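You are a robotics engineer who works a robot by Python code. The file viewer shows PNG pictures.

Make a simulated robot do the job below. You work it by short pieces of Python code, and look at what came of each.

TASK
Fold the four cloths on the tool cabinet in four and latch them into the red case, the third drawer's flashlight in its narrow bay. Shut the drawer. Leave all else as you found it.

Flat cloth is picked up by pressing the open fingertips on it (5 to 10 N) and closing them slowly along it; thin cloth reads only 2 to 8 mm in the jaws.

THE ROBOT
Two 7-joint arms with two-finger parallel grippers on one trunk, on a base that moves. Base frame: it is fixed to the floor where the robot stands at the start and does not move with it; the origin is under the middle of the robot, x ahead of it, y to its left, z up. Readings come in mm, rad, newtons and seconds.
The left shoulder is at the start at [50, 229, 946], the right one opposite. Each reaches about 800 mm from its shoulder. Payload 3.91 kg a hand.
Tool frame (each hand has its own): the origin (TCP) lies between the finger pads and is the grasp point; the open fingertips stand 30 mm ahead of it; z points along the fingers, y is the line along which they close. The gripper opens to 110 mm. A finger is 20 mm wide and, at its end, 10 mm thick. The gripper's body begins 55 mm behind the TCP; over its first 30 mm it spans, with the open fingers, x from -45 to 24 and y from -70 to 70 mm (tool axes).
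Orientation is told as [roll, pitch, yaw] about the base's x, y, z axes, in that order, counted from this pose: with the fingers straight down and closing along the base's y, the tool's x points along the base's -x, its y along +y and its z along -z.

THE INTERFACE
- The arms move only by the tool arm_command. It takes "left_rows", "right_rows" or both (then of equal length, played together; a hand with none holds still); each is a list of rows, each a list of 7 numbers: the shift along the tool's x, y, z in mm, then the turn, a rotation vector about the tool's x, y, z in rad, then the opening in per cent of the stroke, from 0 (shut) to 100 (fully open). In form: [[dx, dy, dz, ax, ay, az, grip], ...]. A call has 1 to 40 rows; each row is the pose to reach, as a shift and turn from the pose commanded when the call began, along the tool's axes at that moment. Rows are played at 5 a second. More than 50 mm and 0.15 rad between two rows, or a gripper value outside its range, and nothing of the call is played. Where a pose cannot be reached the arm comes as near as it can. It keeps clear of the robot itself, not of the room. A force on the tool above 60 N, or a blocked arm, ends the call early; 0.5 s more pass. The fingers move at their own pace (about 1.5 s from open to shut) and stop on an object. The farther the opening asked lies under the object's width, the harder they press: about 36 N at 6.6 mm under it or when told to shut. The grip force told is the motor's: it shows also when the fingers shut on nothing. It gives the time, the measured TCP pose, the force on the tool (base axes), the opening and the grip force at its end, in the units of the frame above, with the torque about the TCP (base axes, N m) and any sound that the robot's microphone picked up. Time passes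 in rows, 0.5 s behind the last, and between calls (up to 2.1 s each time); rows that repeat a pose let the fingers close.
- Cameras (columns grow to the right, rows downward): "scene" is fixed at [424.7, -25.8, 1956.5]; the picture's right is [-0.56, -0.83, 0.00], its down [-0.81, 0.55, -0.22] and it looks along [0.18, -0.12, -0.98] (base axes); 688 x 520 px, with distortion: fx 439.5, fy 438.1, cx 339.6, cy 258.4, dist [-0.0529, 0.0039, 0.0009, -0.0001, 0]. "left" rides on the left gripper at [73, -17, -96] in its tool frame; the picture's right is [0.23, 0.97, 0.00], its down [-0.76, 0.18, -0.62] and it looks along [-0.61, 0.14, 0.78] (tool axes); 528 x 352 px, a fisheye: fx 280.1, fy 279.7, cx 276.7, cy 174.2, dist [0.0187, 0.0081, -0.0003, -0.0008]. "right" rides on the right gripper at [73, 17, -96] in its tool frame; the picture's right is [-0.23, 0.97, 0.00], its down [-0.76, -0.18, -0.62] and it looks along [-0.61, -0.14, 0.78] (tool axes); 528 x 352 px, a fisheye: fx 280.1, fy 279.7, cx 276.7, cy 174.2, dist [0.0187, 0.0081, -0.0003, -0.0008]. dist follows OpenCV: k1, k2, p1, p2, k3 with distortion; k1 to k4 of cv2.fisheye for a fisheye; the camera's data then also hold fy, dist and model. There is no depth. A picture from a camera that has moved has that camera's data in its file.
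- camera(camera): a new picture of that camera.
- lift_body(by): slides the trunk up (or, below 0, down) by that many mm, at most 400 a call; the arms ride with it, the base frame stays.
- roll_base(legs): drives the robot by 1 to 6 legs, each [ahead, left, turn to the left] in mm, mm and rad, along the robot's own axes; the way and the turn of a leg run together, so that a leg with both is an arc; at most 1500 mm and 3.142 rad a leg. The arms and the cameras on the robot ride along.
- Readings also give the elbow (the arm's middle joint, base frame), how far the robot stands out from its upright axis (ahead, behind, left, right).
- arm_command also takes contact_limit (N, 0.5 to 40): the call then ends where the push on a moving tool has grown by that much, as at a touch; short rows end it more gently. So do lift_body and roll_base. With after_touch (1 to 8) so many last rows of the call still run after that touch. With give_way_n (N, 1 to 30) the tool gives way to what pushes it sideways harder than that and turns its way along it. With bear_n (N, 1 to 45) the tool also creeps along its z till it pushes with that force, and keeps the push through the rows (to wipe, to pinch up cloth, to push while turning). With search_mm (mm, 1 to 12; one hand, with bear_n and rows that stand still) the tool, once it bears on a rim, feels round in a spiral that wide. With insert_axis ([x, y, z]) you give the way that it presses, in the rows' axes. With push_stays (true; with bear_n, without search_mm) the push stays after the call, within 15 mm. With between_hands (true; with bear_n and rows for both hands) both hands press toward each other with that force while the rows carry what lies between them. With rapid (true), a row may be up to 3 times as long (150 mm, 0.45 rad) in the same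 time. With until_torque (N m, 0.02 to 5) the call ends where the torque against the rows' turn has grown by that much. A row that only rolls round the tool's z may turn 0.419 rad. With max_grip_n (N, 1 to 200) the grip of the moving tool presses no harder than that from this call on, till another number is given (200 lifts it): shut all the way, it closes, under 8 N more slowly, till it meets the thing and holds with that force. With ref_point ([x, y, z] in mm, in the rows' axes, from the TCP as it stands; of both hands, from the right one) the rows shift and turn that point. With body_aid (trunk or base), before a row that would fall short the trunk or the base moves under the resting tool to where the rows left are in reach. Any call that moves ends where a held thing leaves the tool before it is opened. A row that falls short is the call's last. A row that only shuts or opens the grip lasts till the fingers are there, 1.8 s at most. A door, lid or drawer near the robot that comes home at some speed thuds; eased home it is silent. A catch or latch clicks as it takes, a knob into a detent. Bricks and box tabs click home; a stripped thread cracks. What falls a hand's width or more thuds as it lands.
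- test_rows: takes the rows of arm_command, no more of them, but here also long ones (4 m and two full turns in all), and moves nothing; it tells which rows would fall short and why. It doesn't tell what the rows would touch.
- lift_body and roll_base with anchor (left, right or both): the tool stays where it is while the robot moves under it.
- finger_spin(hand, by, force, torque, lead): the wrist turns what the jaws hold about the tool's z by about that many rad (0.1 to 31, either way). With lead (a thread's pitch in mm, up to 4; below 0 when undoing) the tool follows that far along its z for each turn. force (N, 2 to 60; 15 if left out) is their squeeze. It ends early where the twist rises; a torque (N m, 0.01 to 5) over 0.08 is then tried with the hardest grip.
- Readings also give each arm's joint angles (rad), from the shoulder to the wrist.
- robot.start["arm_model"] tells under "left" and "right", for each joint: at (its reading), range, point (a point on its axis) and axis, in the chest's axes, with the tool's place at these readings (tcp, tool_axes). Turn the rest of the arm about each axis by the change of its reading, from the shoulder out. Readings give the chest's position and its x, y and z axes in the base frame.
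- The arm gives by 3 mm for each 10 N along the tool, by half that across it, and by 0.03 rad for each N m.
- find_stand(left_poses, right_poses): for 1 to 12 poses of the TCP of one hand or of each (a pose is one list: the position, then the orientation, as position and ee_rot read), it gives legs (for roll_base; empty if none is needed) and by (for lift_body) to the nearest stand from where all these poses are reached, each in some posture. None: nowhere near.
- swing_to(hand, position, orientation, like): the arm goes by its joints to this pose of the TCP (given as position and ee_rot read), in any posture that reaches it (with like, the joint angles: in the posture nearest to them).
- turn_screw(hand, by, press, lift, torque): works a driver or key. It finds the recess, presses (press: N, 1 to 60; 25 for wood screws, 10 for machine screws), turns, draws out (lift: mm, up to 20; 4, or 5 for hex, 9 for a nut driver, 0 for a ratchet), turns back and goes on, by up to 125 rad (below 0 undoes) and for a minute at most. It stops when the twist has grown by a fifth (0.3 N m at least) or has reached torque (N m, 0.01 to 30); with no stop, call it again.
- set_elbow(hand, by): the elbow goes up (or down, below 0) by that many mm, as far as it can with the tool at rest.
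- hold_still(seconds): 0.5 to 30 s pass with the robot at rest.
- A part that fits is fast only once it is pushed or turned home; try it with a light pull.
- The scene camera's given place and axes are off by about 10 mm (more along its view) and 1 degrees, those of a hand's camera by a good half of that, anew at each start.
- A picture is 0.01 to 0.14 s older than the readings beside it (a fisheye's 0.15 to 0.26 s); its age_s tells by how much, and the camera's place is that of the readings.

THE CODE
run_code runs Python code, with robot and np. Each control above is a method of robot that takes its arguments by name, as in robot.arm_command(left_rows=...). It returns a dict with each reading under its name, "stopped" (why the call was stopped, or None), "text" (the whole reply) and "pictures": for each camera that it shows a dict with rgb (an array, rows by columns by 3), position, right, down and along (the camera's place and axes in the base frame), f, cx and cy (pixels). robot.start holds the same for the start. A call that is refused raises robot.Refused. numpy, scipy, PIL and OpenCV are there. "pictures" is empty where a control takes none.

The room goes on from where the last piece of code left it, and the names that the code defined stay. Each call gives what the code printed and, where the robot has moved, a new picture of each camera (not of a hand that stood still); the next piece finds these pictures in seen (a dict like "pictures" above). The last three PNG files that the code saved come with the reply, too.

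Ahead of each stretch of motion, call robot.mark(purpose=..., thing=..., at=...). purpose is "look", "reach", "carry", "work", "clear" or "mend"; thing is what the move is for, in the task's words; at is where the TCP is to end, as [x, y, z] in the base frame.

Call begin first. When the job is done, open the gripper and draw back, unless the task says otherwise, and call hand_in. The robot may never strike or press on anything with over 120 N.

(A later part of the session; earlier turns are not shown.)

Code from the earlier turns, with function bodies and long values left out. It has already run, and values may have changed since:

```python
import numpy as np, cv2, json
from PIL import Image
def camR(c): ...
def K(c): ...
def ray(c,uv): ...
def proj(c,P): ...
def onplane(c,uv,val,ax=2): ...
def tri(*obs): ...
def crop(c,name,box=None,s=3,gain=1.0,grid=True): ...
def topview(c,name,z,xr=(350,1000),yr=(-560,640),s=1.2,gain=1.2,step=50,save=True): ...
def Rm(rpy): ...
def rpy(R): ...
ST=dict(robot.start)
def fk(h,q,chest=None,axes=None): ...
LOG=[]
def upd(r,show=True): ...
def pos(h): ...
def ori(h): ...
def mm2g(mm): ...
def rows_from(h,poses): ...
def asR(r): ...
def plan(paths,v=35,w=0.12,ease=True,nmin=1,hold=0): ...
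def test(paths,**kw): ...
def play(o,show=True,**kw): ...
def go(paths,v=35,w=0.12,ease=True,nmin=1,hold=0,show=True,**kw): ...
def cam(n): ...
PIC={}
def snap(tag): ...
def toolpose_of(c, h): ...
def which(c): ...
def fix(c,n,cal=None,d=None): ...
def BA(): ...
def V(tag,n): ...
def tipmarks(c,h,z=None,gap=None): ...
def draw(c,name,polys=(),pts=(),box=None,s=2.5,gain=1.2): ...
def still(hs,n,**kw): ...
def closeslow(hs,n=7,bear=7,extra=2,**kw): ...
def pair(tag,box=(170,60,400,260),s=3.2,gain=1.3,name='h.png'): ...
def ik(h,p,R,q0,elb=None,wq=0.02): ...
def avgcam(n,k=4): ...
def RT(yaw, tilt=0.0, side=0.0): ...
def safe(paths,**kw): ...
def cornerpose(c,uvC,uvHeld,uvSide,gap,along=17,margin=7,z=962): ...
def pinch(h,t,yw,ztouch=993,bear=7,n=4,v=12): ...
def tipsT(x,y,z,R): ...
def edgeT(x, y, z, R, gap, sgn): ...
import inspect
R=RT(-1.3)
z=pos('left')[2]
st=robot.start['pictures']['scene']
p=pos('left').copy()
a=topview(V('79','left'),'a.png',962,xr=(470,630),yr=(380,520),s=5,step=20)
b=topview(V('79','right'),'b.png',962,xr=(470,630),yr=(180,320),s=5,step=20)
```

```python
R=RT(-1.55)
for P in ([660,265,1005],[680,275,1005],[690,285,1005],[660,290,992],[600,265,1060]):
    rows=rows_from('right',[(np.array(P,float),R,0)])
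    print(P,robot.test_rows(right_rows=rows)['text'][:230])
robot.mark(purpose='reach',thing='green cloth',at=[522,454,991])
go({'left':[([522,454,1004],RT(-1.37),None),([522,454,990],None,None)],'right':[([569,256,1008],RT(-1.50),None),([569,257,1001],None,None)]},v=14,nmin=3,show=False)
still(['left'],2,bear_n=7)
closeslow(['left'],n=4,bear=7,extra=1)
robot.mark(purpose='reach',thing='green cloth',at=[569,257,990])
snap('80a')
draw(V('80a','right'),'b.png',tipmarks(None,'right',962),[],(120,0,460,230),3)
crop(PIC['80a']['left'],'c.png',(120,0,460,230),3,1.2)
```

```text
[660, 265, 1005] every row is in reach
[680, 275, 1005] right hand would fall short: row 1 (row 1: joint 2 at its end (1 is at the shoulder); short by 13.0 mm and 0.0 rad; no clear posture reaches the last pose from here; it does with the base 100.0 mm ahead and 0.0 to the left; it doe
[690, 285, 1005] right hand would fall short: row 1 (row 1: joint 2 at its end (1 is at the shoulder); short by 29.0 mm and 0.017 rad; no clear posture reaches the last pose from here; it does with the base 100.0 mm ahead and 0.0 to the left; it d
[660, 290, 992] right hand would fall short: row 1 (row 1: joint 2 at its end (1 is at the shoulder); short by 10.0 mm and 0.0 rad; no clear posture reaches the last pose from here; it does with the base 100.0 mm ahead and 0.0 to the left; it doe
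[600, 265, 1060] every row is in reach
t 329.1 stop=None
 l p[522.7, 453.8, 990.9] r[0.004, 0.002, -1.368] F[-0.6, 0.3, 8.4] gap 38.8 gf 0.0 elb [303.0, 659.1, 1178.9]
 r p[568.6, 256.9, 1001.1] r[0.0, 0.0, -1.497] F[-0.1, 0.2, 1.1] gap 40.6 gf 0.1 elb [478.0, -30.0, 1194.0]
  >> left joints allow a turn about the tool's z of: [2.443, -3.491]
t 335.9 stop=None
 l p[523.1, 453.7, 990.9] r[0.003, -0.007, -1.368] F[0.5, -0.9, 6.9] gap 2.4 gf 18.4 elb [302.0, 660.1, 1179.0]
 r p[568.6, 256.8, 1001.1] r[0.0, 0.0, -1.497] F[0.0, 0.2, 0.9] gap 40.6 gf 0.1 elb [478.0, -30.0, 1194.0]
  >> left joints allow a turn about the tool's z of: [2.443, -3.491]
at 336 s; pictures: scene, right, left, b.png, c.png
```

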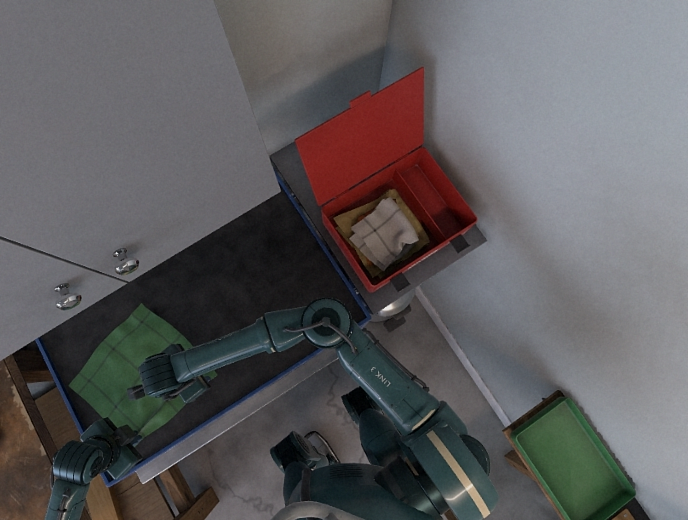

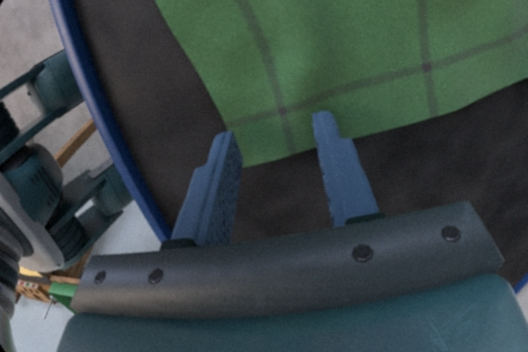

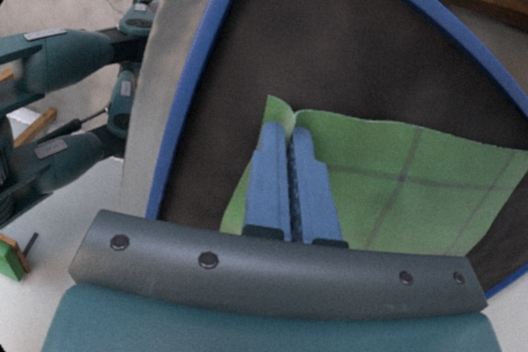

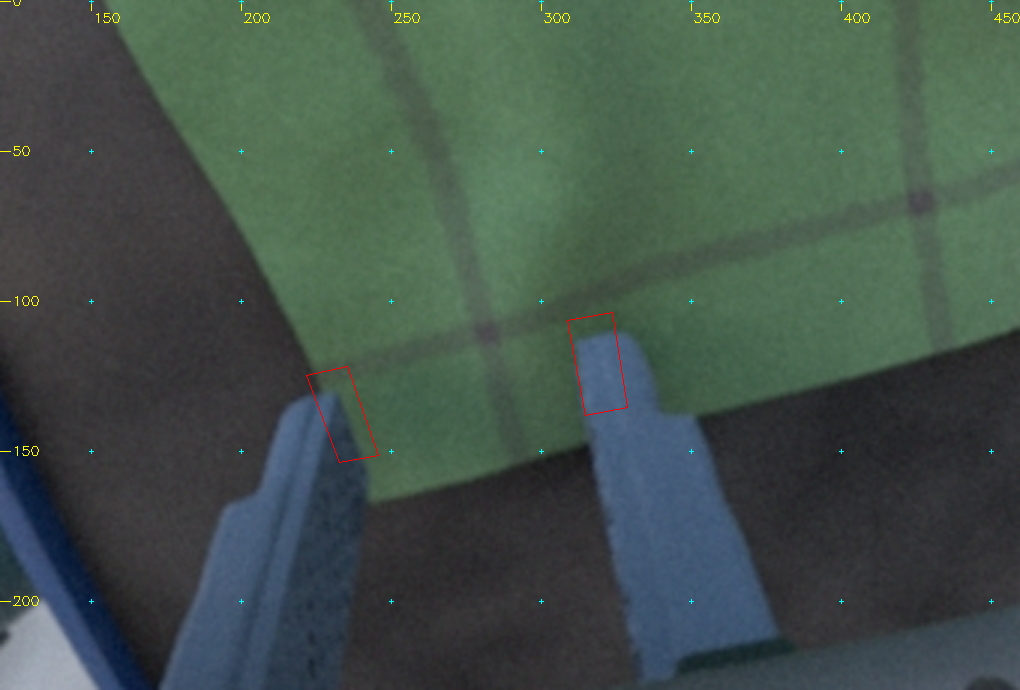

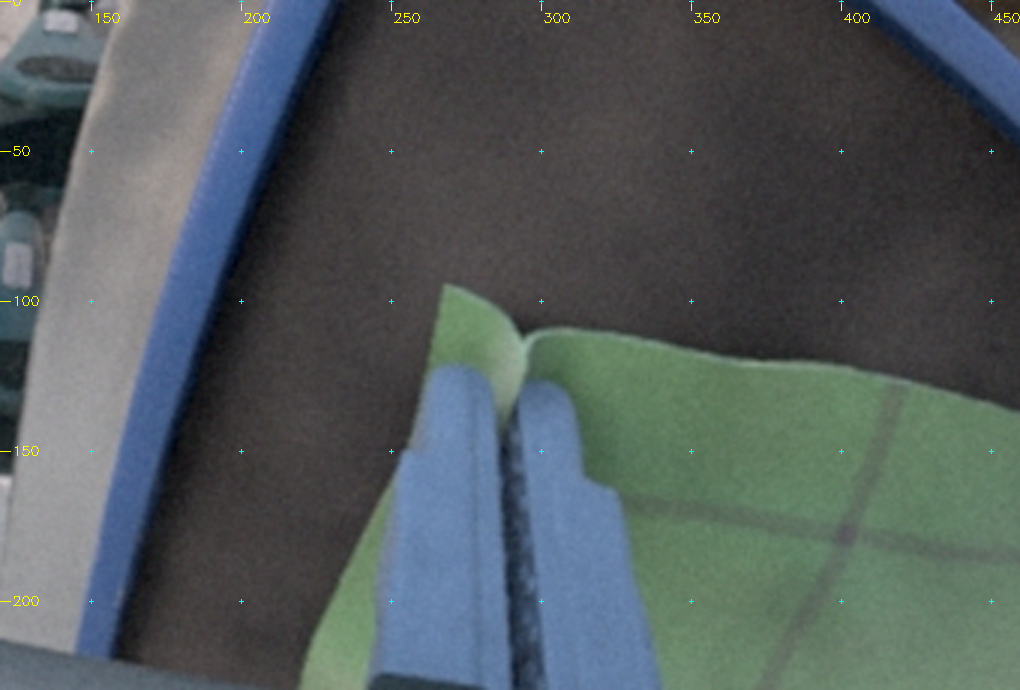

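```python
go({'right':[([569.5,257,988.8],None,None)]},v=8,nmin=2,show=False)
still(['right'],2,bear_n=7)
closeslow(['right'],n=4,bear=7,extra=1)
snap('80')
if ST['right_finger_gap']>1:
    robot.mark(purpose='work',thing='green cloth',at=[458,244,1018])
    r=safe({'left':[([517,453.5,1002],RT(-1.42),0),([494,450,1009],RT(-1.53),0),([460,447,1018],RT(-1.59),0)],
            'right':[([554,254,1002],RT(-1.52),0),([508,247,1009],RT(-1.56),0),([458,244,1018],RT(-1.59),0)]},v=15)
    snap('81')
    topview(V('81','scene'),'a.png',962,xr=(420,840),yr=(100,600),s=2.4)
    pair('81',(150,0,528,260),2.0,1.2,'c.png')
```

```text
t 337.5 stop=None
 l p[523.0, 453.7, 990.9] r[0.003, -0.007, -1.368] F[0.8, -0.6, 5.9] gap 2.4 gf 18.5 elb [302.0, 660.1, 1179.0]
 r p[569.4, 257.0, 989.7] r[0.003, 0.0, -1.497] F[0.1, -0.2, 7.6] gap 40.2 gf 0.1 elb [478.1, -29.2, 1187.8]
  >> right joints allow a turn about the tool's z of: [3.316, -2.618]
t 339.5 stop=None
 l p[523.0, 453.6, 990.9] r[0.002, -0.005, -1.368] F[-0.1, 0.0, 6.6] gap 2.4 gf 18.8 elb [303.0, 660.0, 1179.0]
 r p[569.3, 257.3, 989.7] r[0.005, 0.005, -1.496] F[0.3, -0.2, 7.2] gap 2.4 gf 36.2 elb [477.9, -30.2, 1188.0]
  >> right joints allow a turn about the tool's z of: [3.316, -2.618]
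t 342.0 stop=None
 l p[459.8, 447.4, 1014.8] r[0.0, 0.005, -1.59] F[-0.4, -0.1, 0.1] gap 2.4 gf 19.3 elb [265.0, 675.0, 1188.1]
 r p[458.7, 244.3, 1015.6] r[-0.005, -0.002, -1.59] F[0.2, 0.1, 0.8] gap 2.4 gf 36.2 elb [481.0, -55.0, 1200.9]
  >> left joints allow a turn about the tool's z of: [2.269, -3.665] | right joints allow a turn about the tool's z of: [2.793, -3.142]
at 342 s; pictures: scene, right, left, a.png, c.png
```

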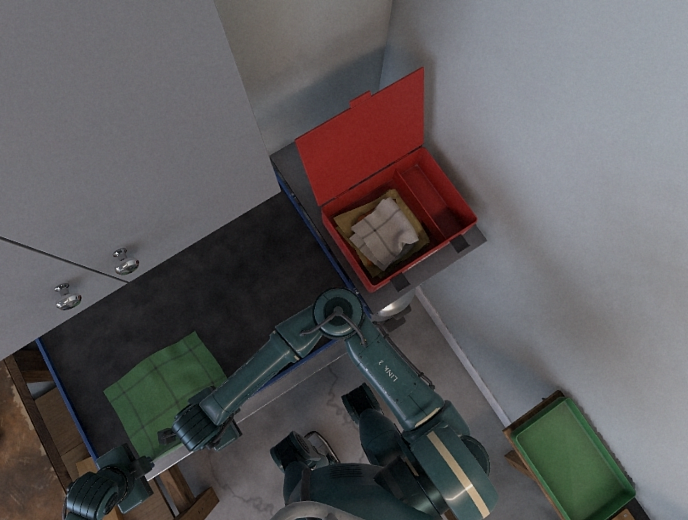

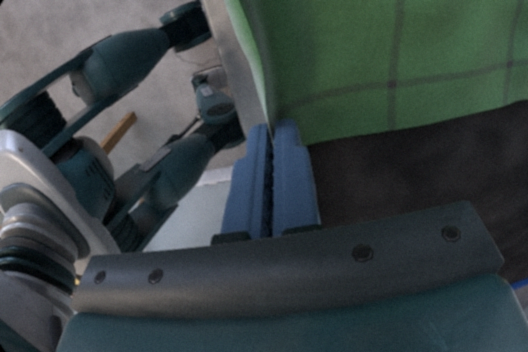

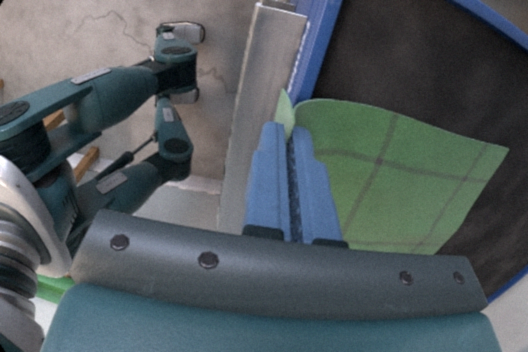

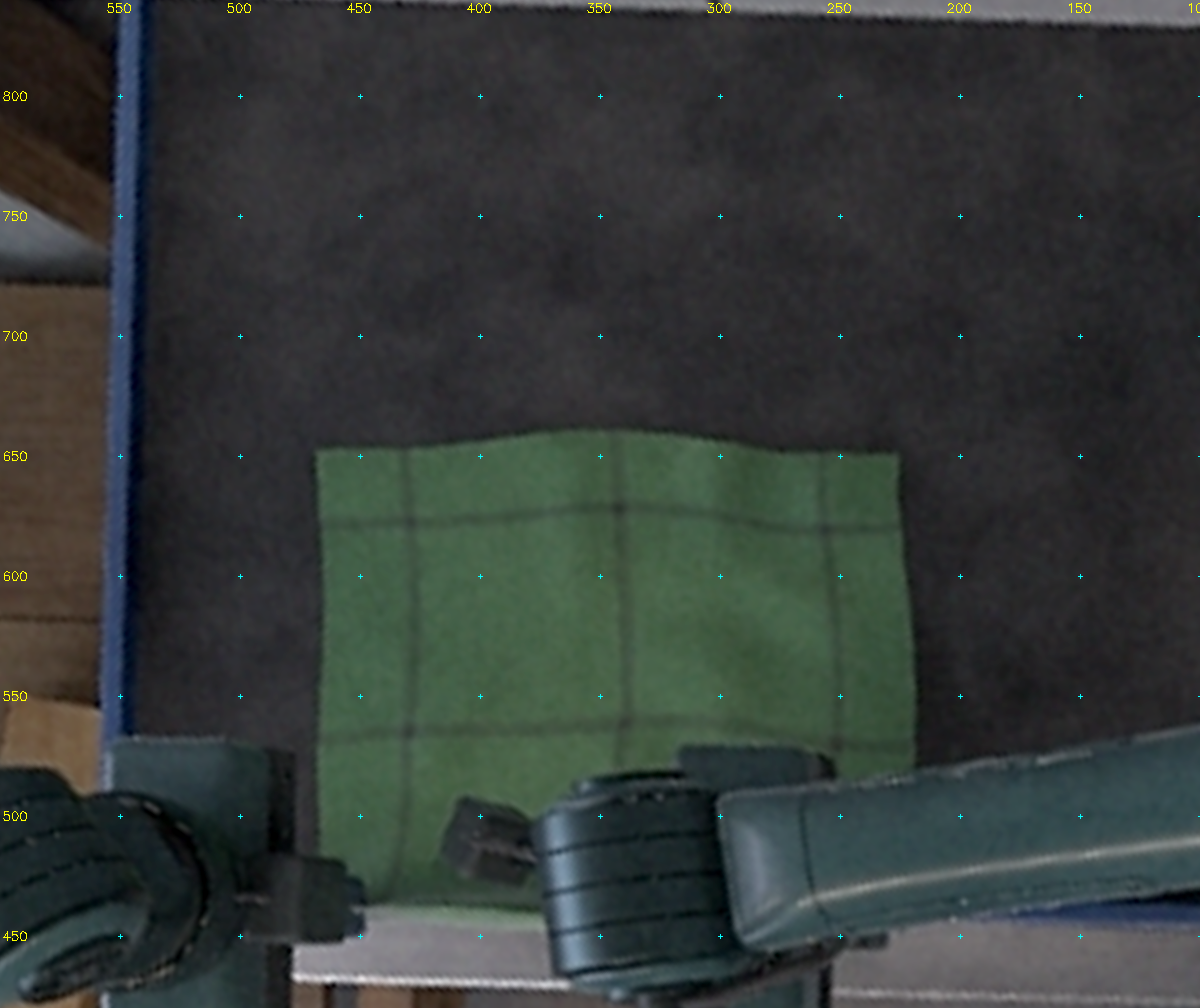

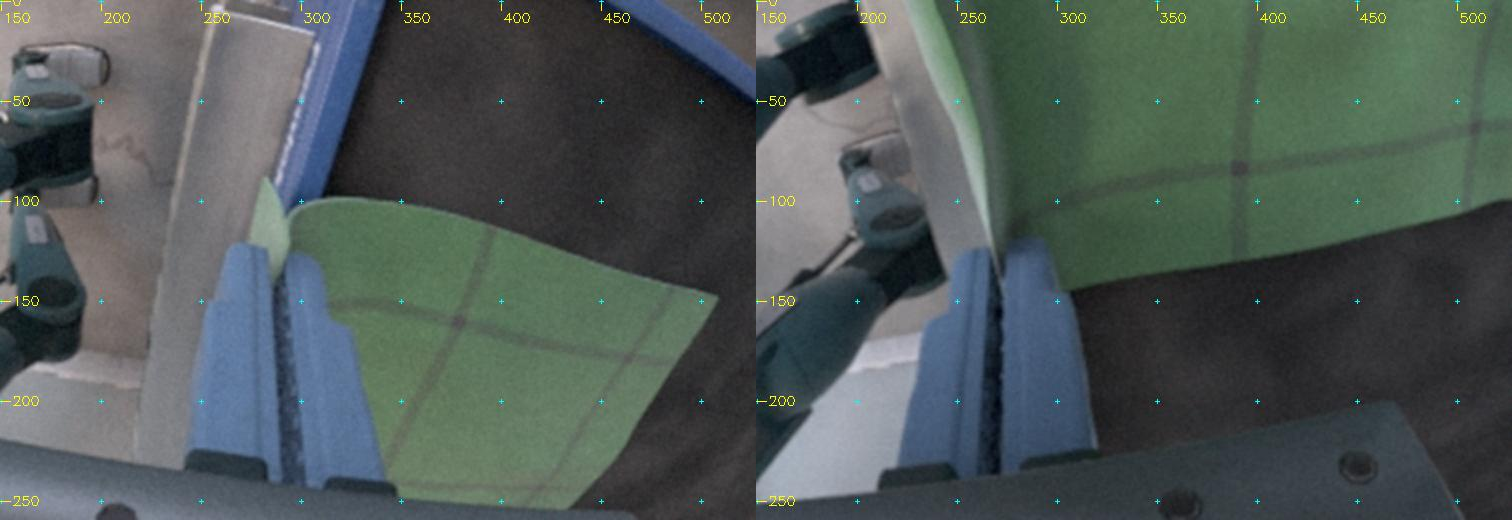

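```python
robot.mark(purpose='work',thing='green cloth',at=[597,244,1007])
R=RT(-1.58)
arc=[(471,1006),(498,1023),(532,1029),(565,1019),(587,998),(597,978)]
r=safe({'left':[([x,447+1.0*i/5,z+31],R,0) for i,(x,z) in enumerate(arc)],'right':[([x,244.3+0.5*i/5,z+30],R,0) for i,(x,z) in enumerate(arc)]},v=15)
snap('82a')
robot.mark(purpose='clear',thing='green cloth',at=[574,250,1022])
g=mm2g(14);Rt=RT(-1.58,0.025)
path=[(600,974,R),(614,974,R),(624,984,R),(612,996,R),(574,994,Rt)]
r=safe({'left':[([x,448-6*(i==4),z+30.5],Rr,g) for i,(x,z,Rr) in enumerate(path)],'right':[([x,244.8+4*(i==4),z+29.5],Rr,g) for i,(x,z,Rr) in enumerate(path)]},v=10)
snap('82')
a=topview(V('82','left'),'a.png',965,xr=(520,680),yr=(360,500),s=5,step=20)
b=topview(V('82','right'),'b.png',965,xr=(520,680),yr=(190,330),s=5,step=20)
Image.fromarray(np.hstack([a,b])).save('b.png')
topview(V('82','scene'),'a.png',962,xr=(420,840),yr=(100,600),s=2.4)
```

```text
t 345.1 stop=None
 l p[597.1, 447.8, 1008.4] r[0.0, 0.0, -1.581] F[-0.3, -0.1, 0.3] gap 2.4 gf 19.0 elb [357.0, 627.1, 1177.9]
 r p[597.1, 244.1, 1007.6] r[0.005, -0.004, -1.586] F[0.1, 0.1, 1.0] gap 2.4 gf 36.0 elb [479.0, -32.0, 1197.0]
  >> left joints allow a turn about the tool's z of: [2.094, -3.84] | right joints allow a turn about the tool's z of: [3.316, -2.618]
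t 347.7 stop=None
 l p[573.7, 442.5, 1025.5] r[0.024, -0.004, -1.577] F[-0.5, -0.2, 0.3] gap 13.6 gf 0.0 elb [342.0, 638.0, 1184.9]
 r p[573.7, 248.9, 1023.5] r[0.024, 0.0, -1.578] F[0.1, 0.2, 1.1] gap 14.3 gf 0.0 elb [480.0, -37.9, 1208.0]
  >> left joints allow a turn about the tool's z of: [2.094, -3.665] | right joints allow a turn about the tool's z of: [3.142, -2.618]
at 348 s; pictures: scene, right, left, b.png, a.png
```

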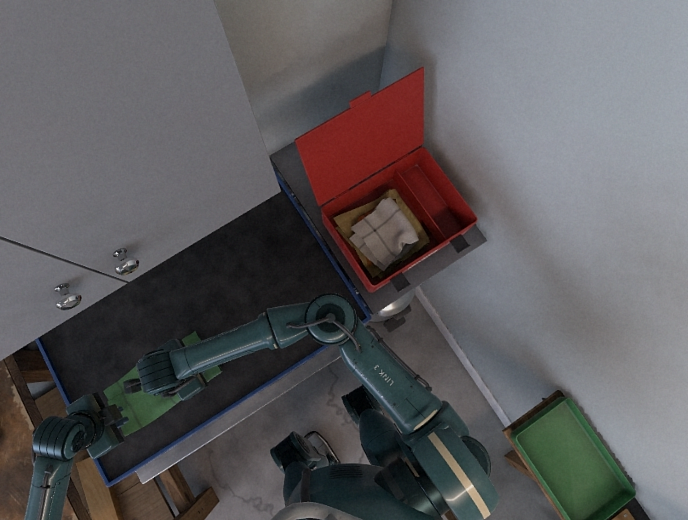

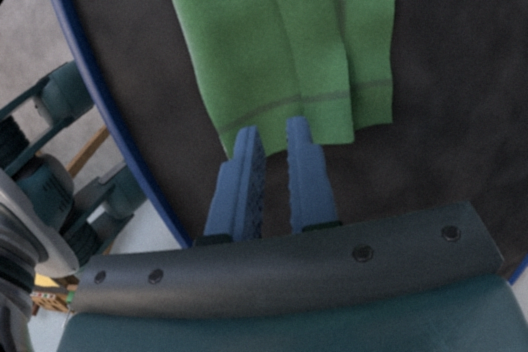

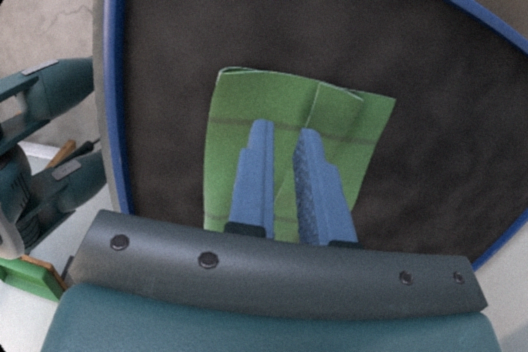

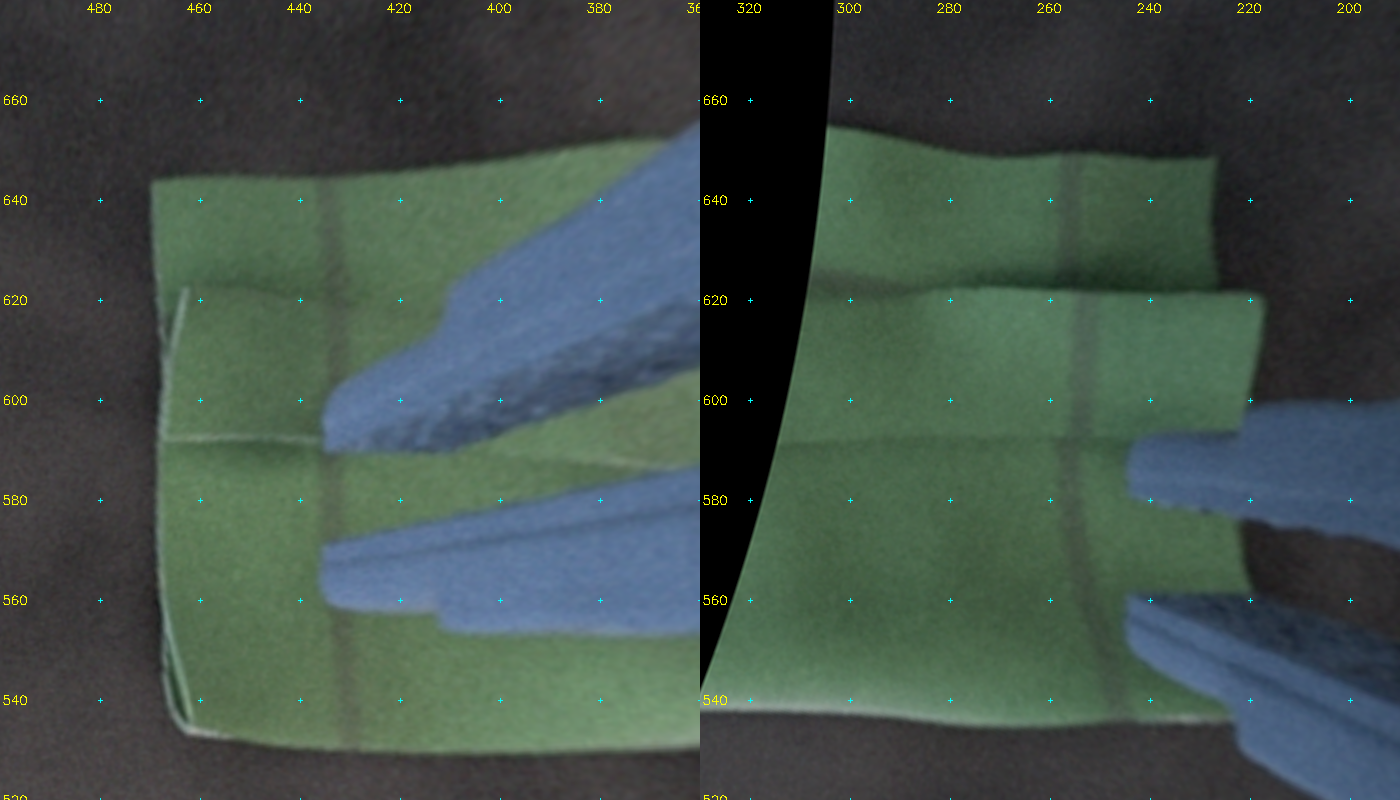

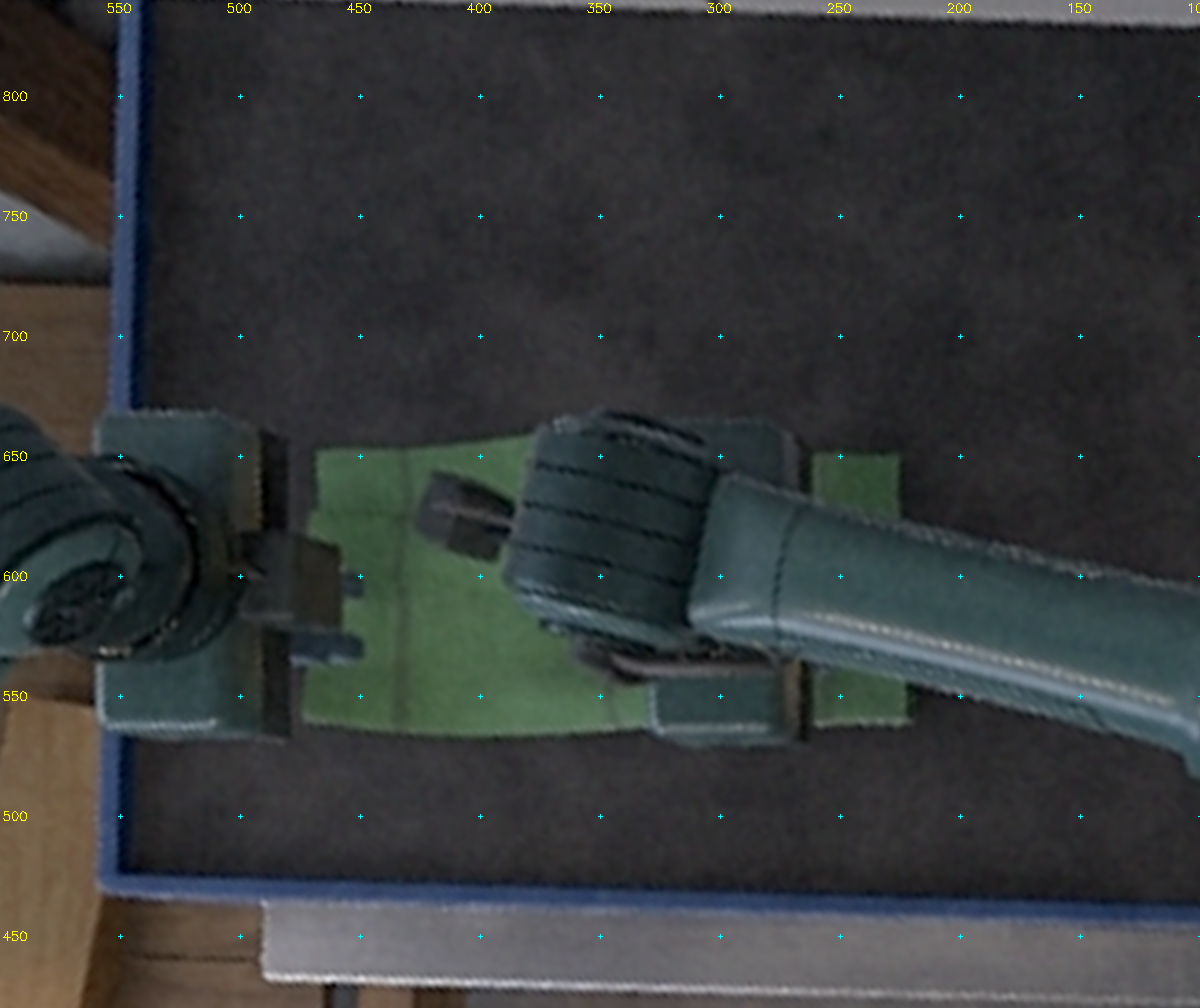

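```python
robot.mark(purpose='work',thing='green cloth',at=[602,250,990])
Rt=RT(-1.58,0.03)
r=safe({'left':[([571,442,999],Rt,None),([570.5,442,990.3],Rt,None)],'right':[([571,250,998],Rt,None),([570.5,250,988.9],Rt,None)]},v=11)
pl,pr=pos('left').copy(),pos('right').copy()
Rt2=RT(-1.58,0.018)
r=go({'left':[(pl+[31,0,0.3],Rt2,mm2g(76))],'right':[(pr+[31,0,0.3],Rt2,mm2g(76))]},nmin=10,ease=False,hold=1)
snap('83')
pair('83',(100,0,480,260),2.0,1.2,'c.png')
topview(V('83','scene'),'a.png',962,xr=(420,840),yr=(100,600),s=2.4)
```

```text
t 349.1 stop=None
 l p[571.0, 441.6, 992.3] r[0.028, 0.005, -1.58] F[-0.2, 0.1, 5.5] gap 13.6 gf 0.0 elb [339.1, 638.1, 1172.9]
 r p[570.6, 250.7, 990.9] r[0.022, 0.002, -1.578] F[0.1, 0.2, 3.4] gap 14.3 gf 0.1 elb [478.9, -36.9, 1191.1]
  >> left joints allow a turn about the tool's z of: [2.094, -3.84] | right joints allow a turn about the tool's z of: [3.142, -2.793]
t 351.4 stop=None
 l p[600.7, 441.2, 992.5] r[0.01, 0.002, -1.583] F[-1.6, -0.3, 4.6] gap 75.9 gf 0.2 elb [359.8, 623.0, 1171.2]
 r p[601.0, 249.8, 991.1] r[0.018, 0.003, -1.585] F[-0.7, 0.5, 3.1] gap 75.9 gf 0.1 elb [477.0, -26.0, 1191.0]
  >> left joints allow a turn about the tool's z of: [2.094, -3.84] | right joints allow a turn about the tool's z of: [3.316, -2.618]
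at 351 s; pictures: scene, right, left, c.png, a.png
```

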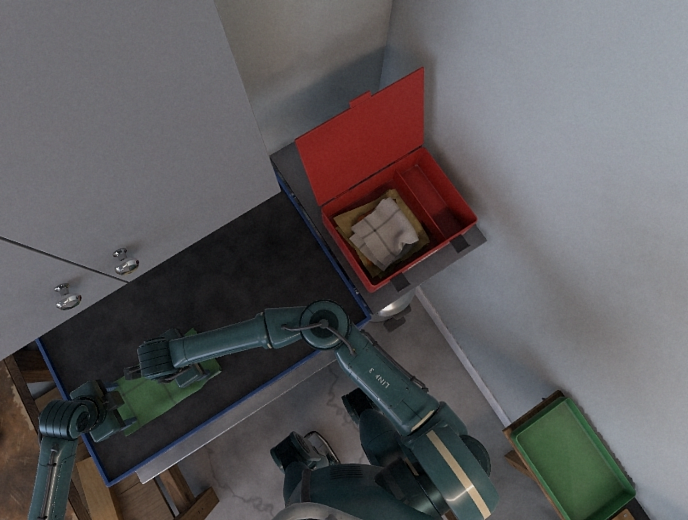

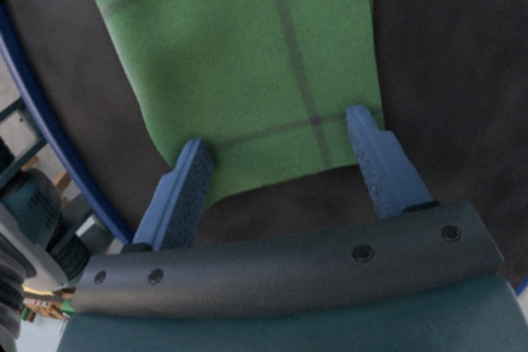

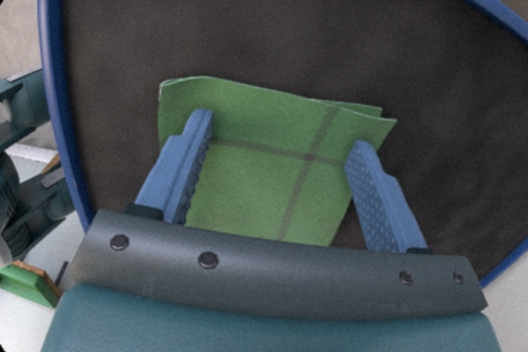

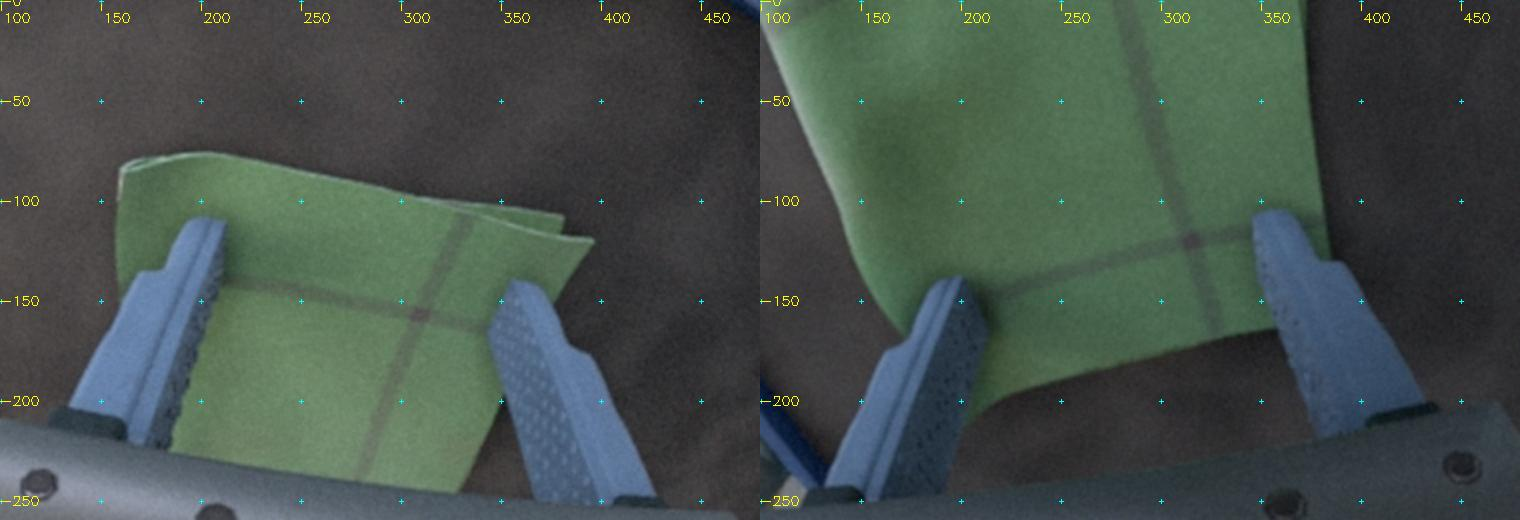

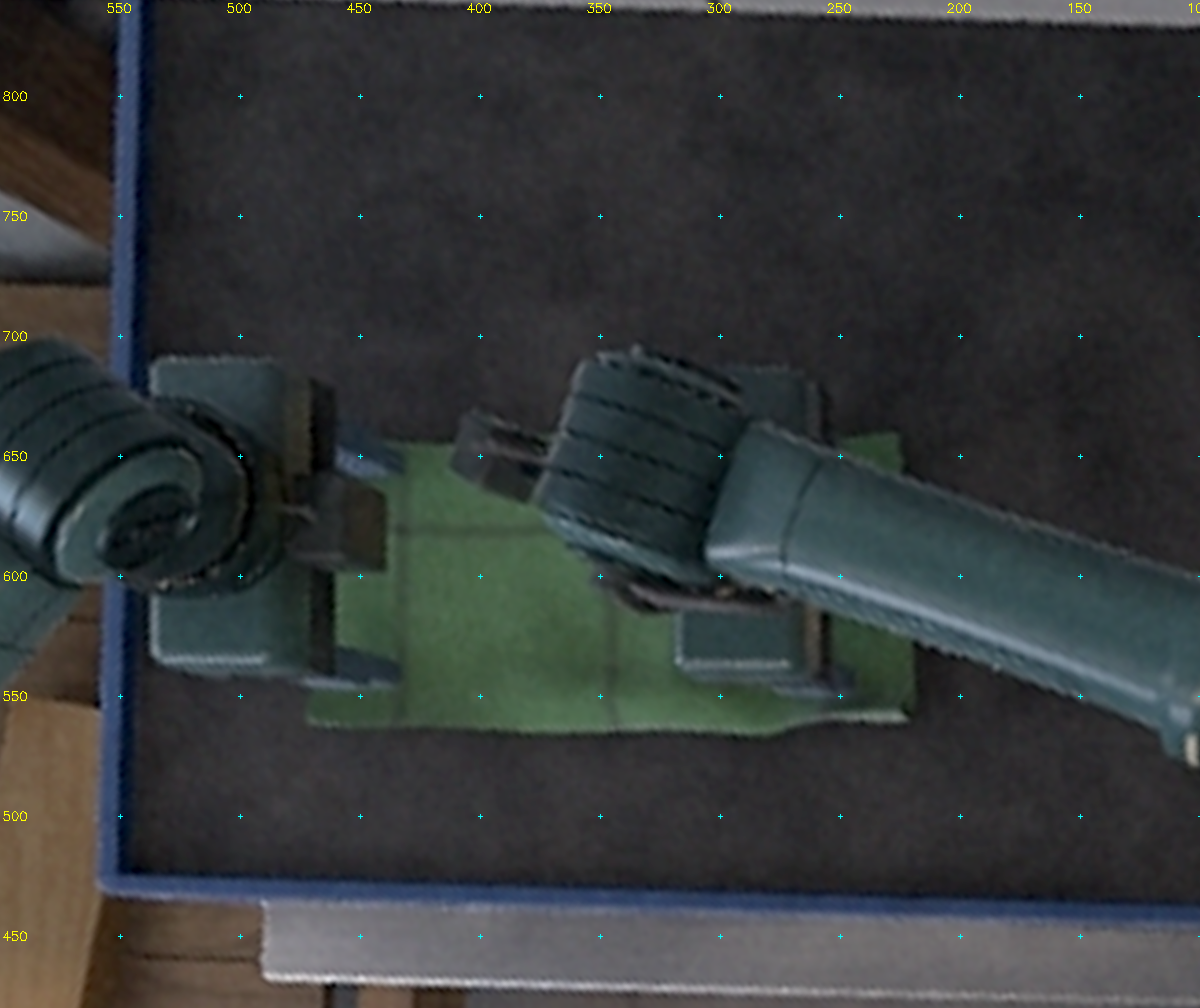

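```python
robot.mark(purpose='work',thing='green cloth',at=[601,165,990])
pl,pr=pos('left').copy(),pos('right').copy()
R0=RT(-1.58,0.003)
r=safe({'left':[(pl+[0,0,25],None,None),([560,470,1060],None,mm2g(66)),([520,490,1100],RT(-1.6),mm2g(56))],
        'right':[(pr+[0,-1,-0.9],R0,None),(pr+[0,-40,-0.9],R0,None),(pr+[0,-85,-0.9],R0,None)]},v=20)
robot.mark(purpose='reach',thing='green cloth',at=[596,260,1020])
pr=pos('right').copy()
r=safe({'right':[(pr+[0,2,28],RT(-1.5),None),([594,212,1032],RT(-0.8),mm2g(68)),([596,260,1024],RT(-0.02),mm2g(62))]},v=26,w=0.14)
snap('84')
c=V('84','right')
draw(c,'b.png',tipmarks(None,'right',963),[],None,2.4)
topview(V('84','scene'),'a.png',962,xr=(420,840),yr=(50,550),s=2.4)
topview(c,'c.png',963,xr=(500,700),yr=(110,410),s=4,step=20)
```

```text
t 356.2 stop=None
 l p[551.2, 361.0, 1097.7] r[0.023, -0.007, -1.597] F[-0.6, -0.2, 0.3] gap 56.3 gf 0.0 elb [385.1, 603.0, 1210.9]
 r p[685.7, 250.6, 992.0] r[-0.012, -0.019, 0.002] F[-0.3, -0.5, 3.7] gap 75.9 gf 0.0 elb [445.0, 68.0, 1188.0]
  >> left joints allow a turn about the tool's z of: [2.443, -3.491] | right joints allow a turn about the tool's z of: [5.411, -0.524]
NOT PLAYED: right hand would fall short: row 11 (row 11: joint 2 at its end (1 is at the shoulder); short by 3.0 mm and 0.07 rad; another posture of the arm reaches the last pose; with body_aid the robot looks for a place from which the rows are in reach)
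at 356 s; pictures: scene, right, left, b.png, a.png, c.png
```

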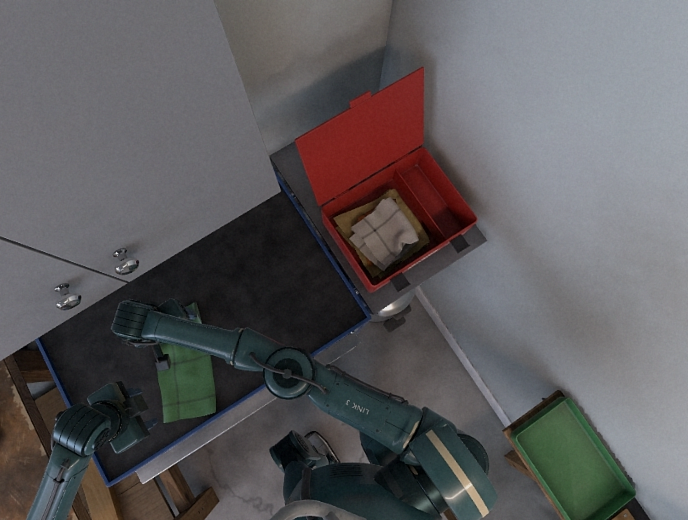

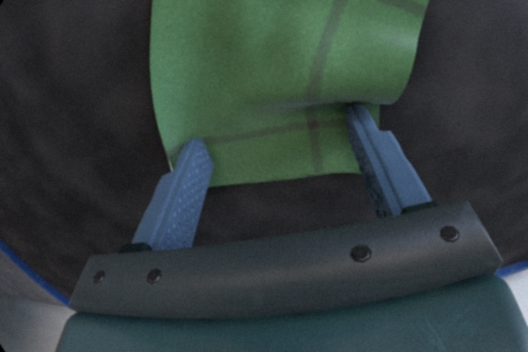

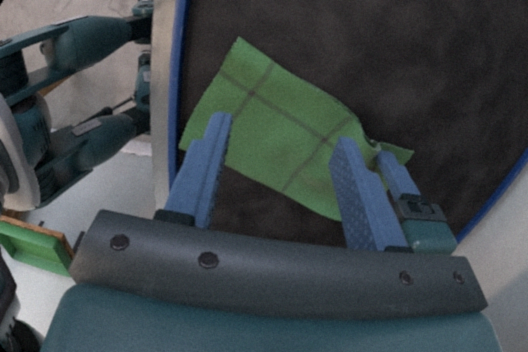

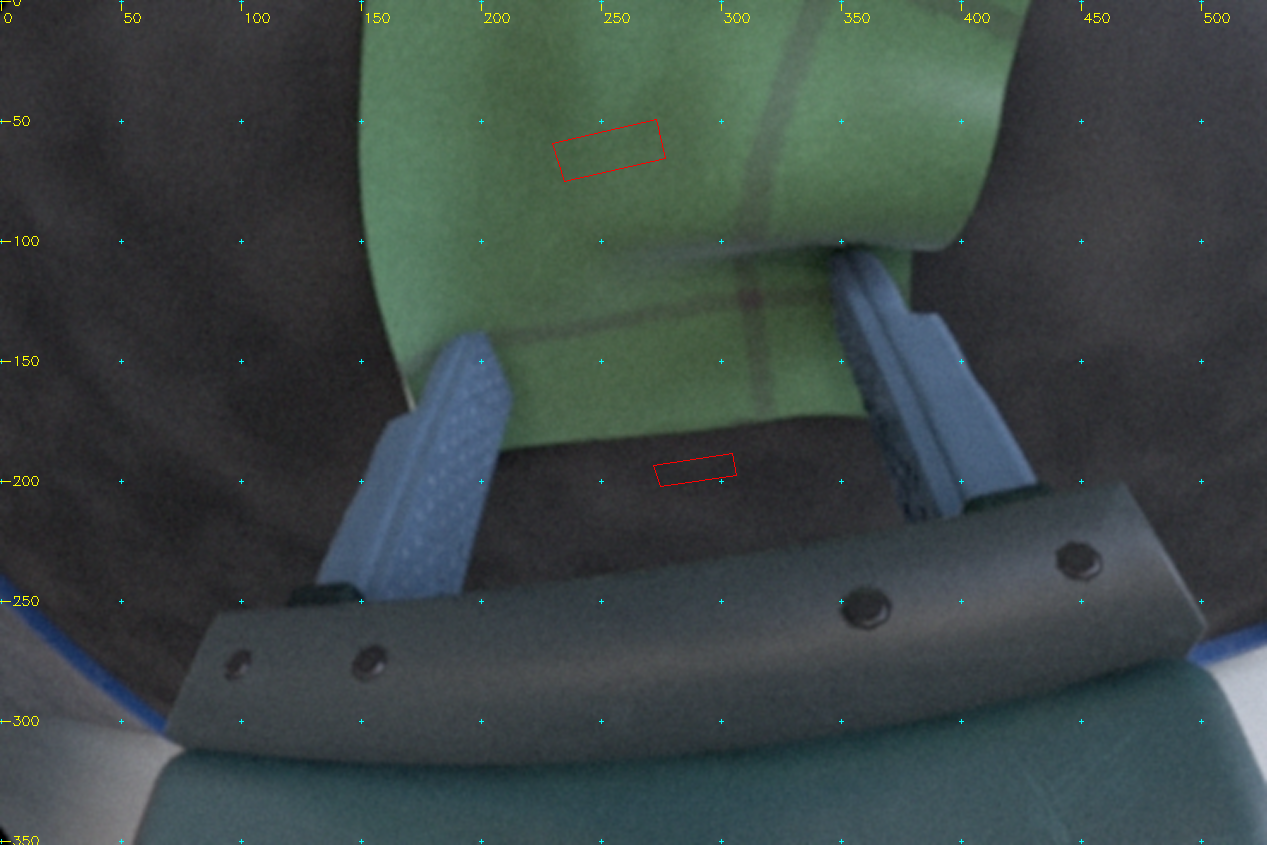

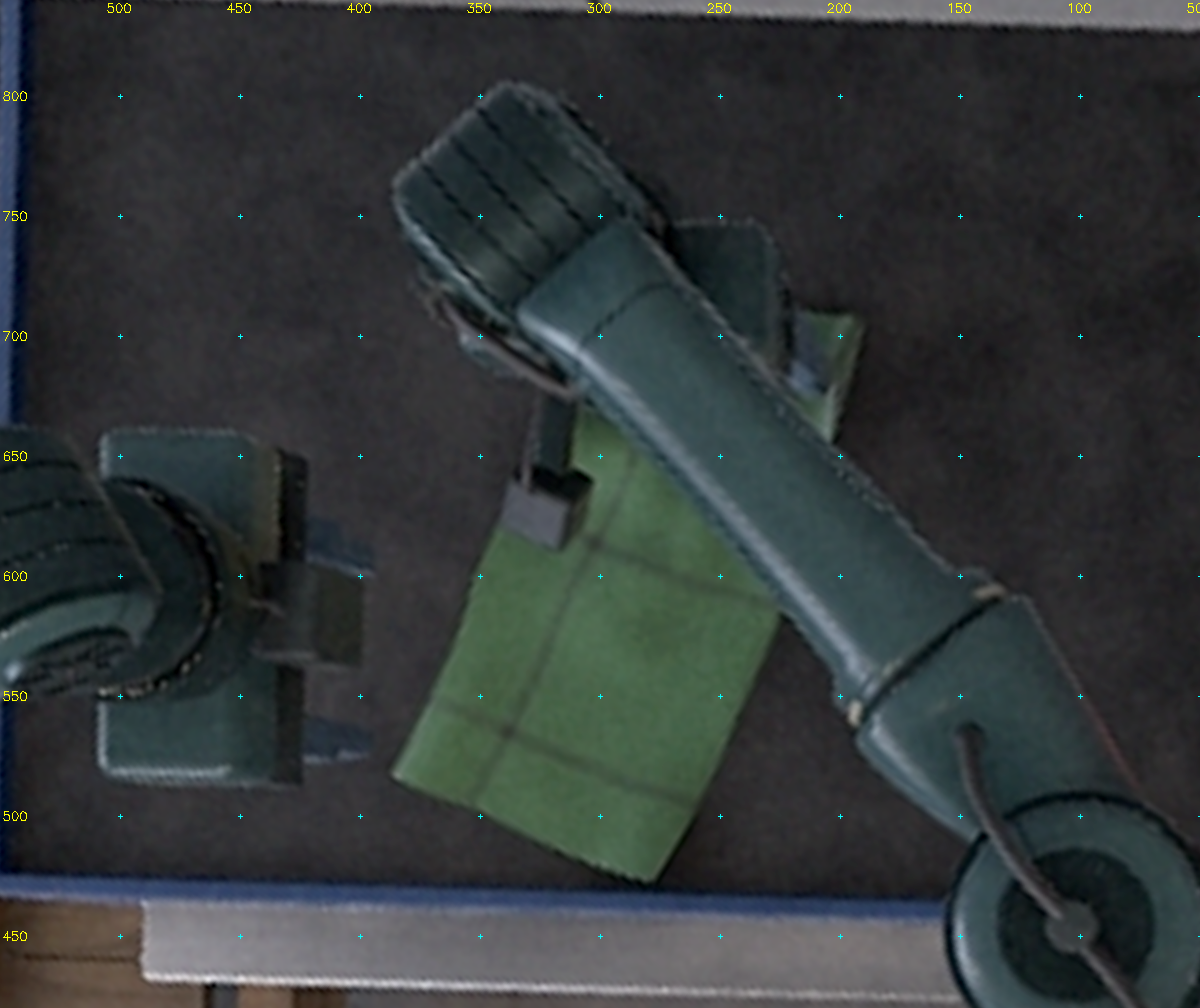

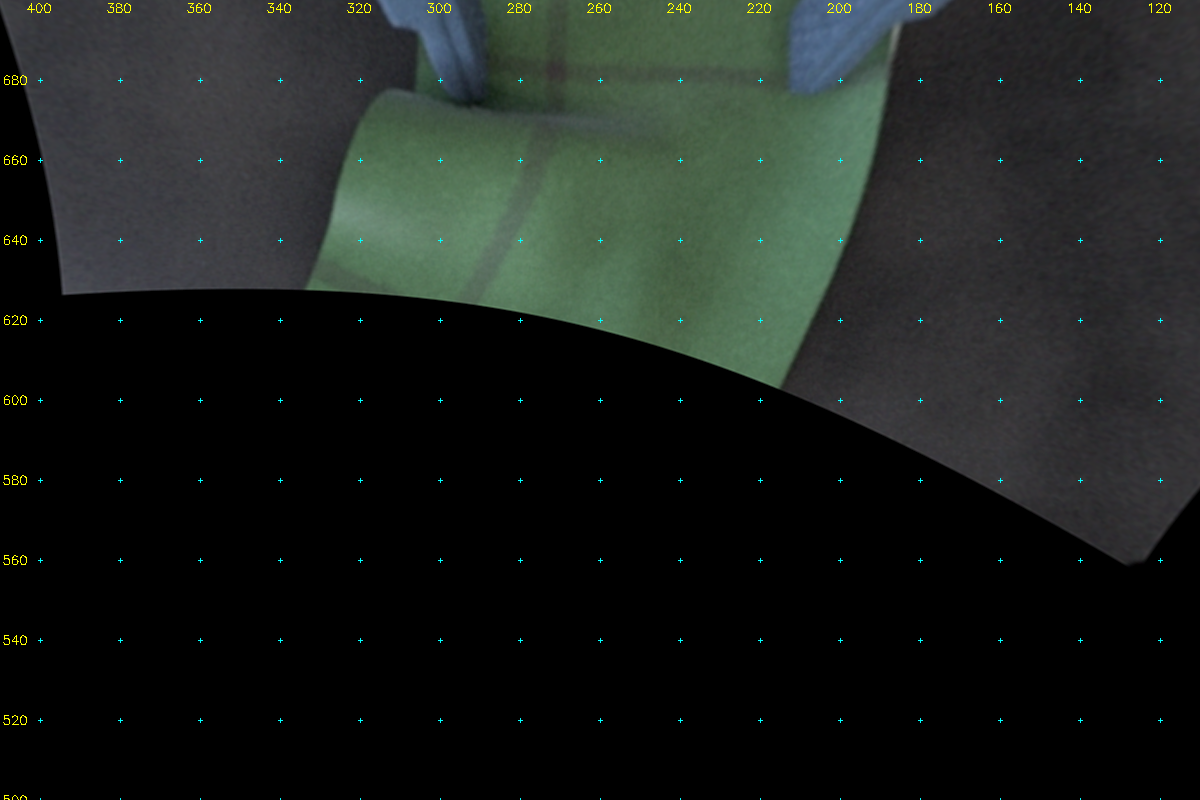

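```python
R0=np.diag([-1.,1.,-1.])
used=set()
for n,f in list(globals().items()):
    if inspect.isfunction(f):
        def names(co):
            s=set(co.co_names)
            for k in co.co_consts:
                if inspect.iscode(k): s|=names(k)
            return s
        used|={x for x in names(f.__code__) if x in globals() and not inspect.isfunction(globals()[x]) and not inspect.ismodule(globals()[x])}
print(sorted(used))
print(ori('right'),ori('left'),ST['right_ee_rot'],ST['left_ee_rot'],ST['robot x, y, heading'],ST['chest position'],ST['chest axes'],ST['right_joint angles'],ST['stands out'])
print(LOG[-1]['text'])
```

```text
['AM', 'CAL', 'FING', 'FLAT', 'GR', 'LOG', 'MOUNT', 'OBS', 'PIC', 'PchipInterpolator', 'R0', 'Rot', 'ST', 'Slerp', 'ZT', 'robot', 'x']
[[-1.    -0.002  0.019]
 [-0.002  1.    -0.012]
 [-0.019 -0.012 -1.   ]] [[ 0.026  0.999  0.023]
 [ 1.    -0.026 -0.008]
 [-0.007  0.023 -1.   ]] [-0.012, -0.019, 0.002] [0.023, -0.007, -1.597] [122.0, 149.0, 0.005] [120.6, 150.1, 1193.9] [[1.0, 0.0029, 0.0003], [-0.0029, 1.0, 0.0002], [-0.0003, -0.0002, 1.0]] [1.553, -0.424, -1.6, 0.302, -1.576, 1.541, -2.412] [610.0, 300.0, 520.0, 300.0]
t: 356.2
left_position: [551.2, 361.0, 1097.7]
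left_ee_rot: [0.023, -0.007, -1.597]
left_wrist_force: [-0.6, -0.2, 0.3]
left_torque: [0.03, -0.09, 0.0]
left_finger_gap: 56.3
left_finger_force: 0.0
left_joint angles: [1.627, 0.866, -1.335, 1.894, 1.682, -1.805, -0.557]
left_elbow: [385.1, 603.0, 1210.9]
right_position: [685.7, 250.6, 992.0]
right_ee_rot: [-0.012, -0.019, 0.002]
right_wrist_force: [-0.3, -0.5, 3.7]
right_torque: [0.1, 0.05, 0.01]
right_finger_gap: 75.9
right_finger_force: 0.0
right_joint angles: [1.553, -0.424, -1.6, 0.302, -1.576, 1.541, -2.412]
right_elbow: [445.0, 68.0, 1188.0]
left joints allow a turn about the tool's z of: [2.443, -3.491]
right joints allow a turn about the tool's z of: [5.411, -0.524]
trunk travel left (down, up): [-419.0, 84.0]
robot x, y, heading: [122.0, 149.0, 0.005]
stands out: [610.0, 300.0, 520.0, 300.0]
chest position: [120.6, 150.1, 1193.9]
chest axes: [[1.0, 0.0029, 0.0003], [-0.0029, 1.0, 0.0002], [-0.0003, -0.0002, 1.0]]
at 356 s; pictures: none, as the robot has not moved
```

```python
robot.mark(purpose='mend',thing='green cloth',at=[674,203,991])
pr=pos('right').copy()
r=safe({'left':[([536,425,1100],RT(-1.6),None),([520,490,1100],RT(-1.6),mm2g(56))],
        'right':[([683,228,pr[2]],RT(-0.3),None),([674,203,pr[2]],RT(-0.6),None)]},v=20,w=0.08)
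snap('85')
topview(V('85','scene'),'a.png',962,xr=(420,840),yr=(50,550),s=2.4)
crop(PIC['85']['right'],'b.png',None,2.4,1.2)
crop(PIC['85']['left'],'c.png',None,2.4,1.2)
```

```text
t 358.6 stop=None
 l p[520.9, 490.6, 1099.1] r[0.002, -0.007, -1.599] F[-0.4, -0.3, 0.5] gap 56.3 gf 0.1 elb [291.2, 665.1, 1201.0]
 r p[675.0, 202.7, 991.5] r[0.005, -0.005, -0.602] F[-0.1, 0.4, 1.9] gap 75.9 gf 0.1 elb [478.0, -25.0, 1189.0]
  >> left joints allow a turn about the tool's z of: [2.094, -3.84] | right joints allow a turn about the tool's z of: [4.538, -1.396]
at 359 s; pictures: scene, right, left, a.png, b.png, c.png
```

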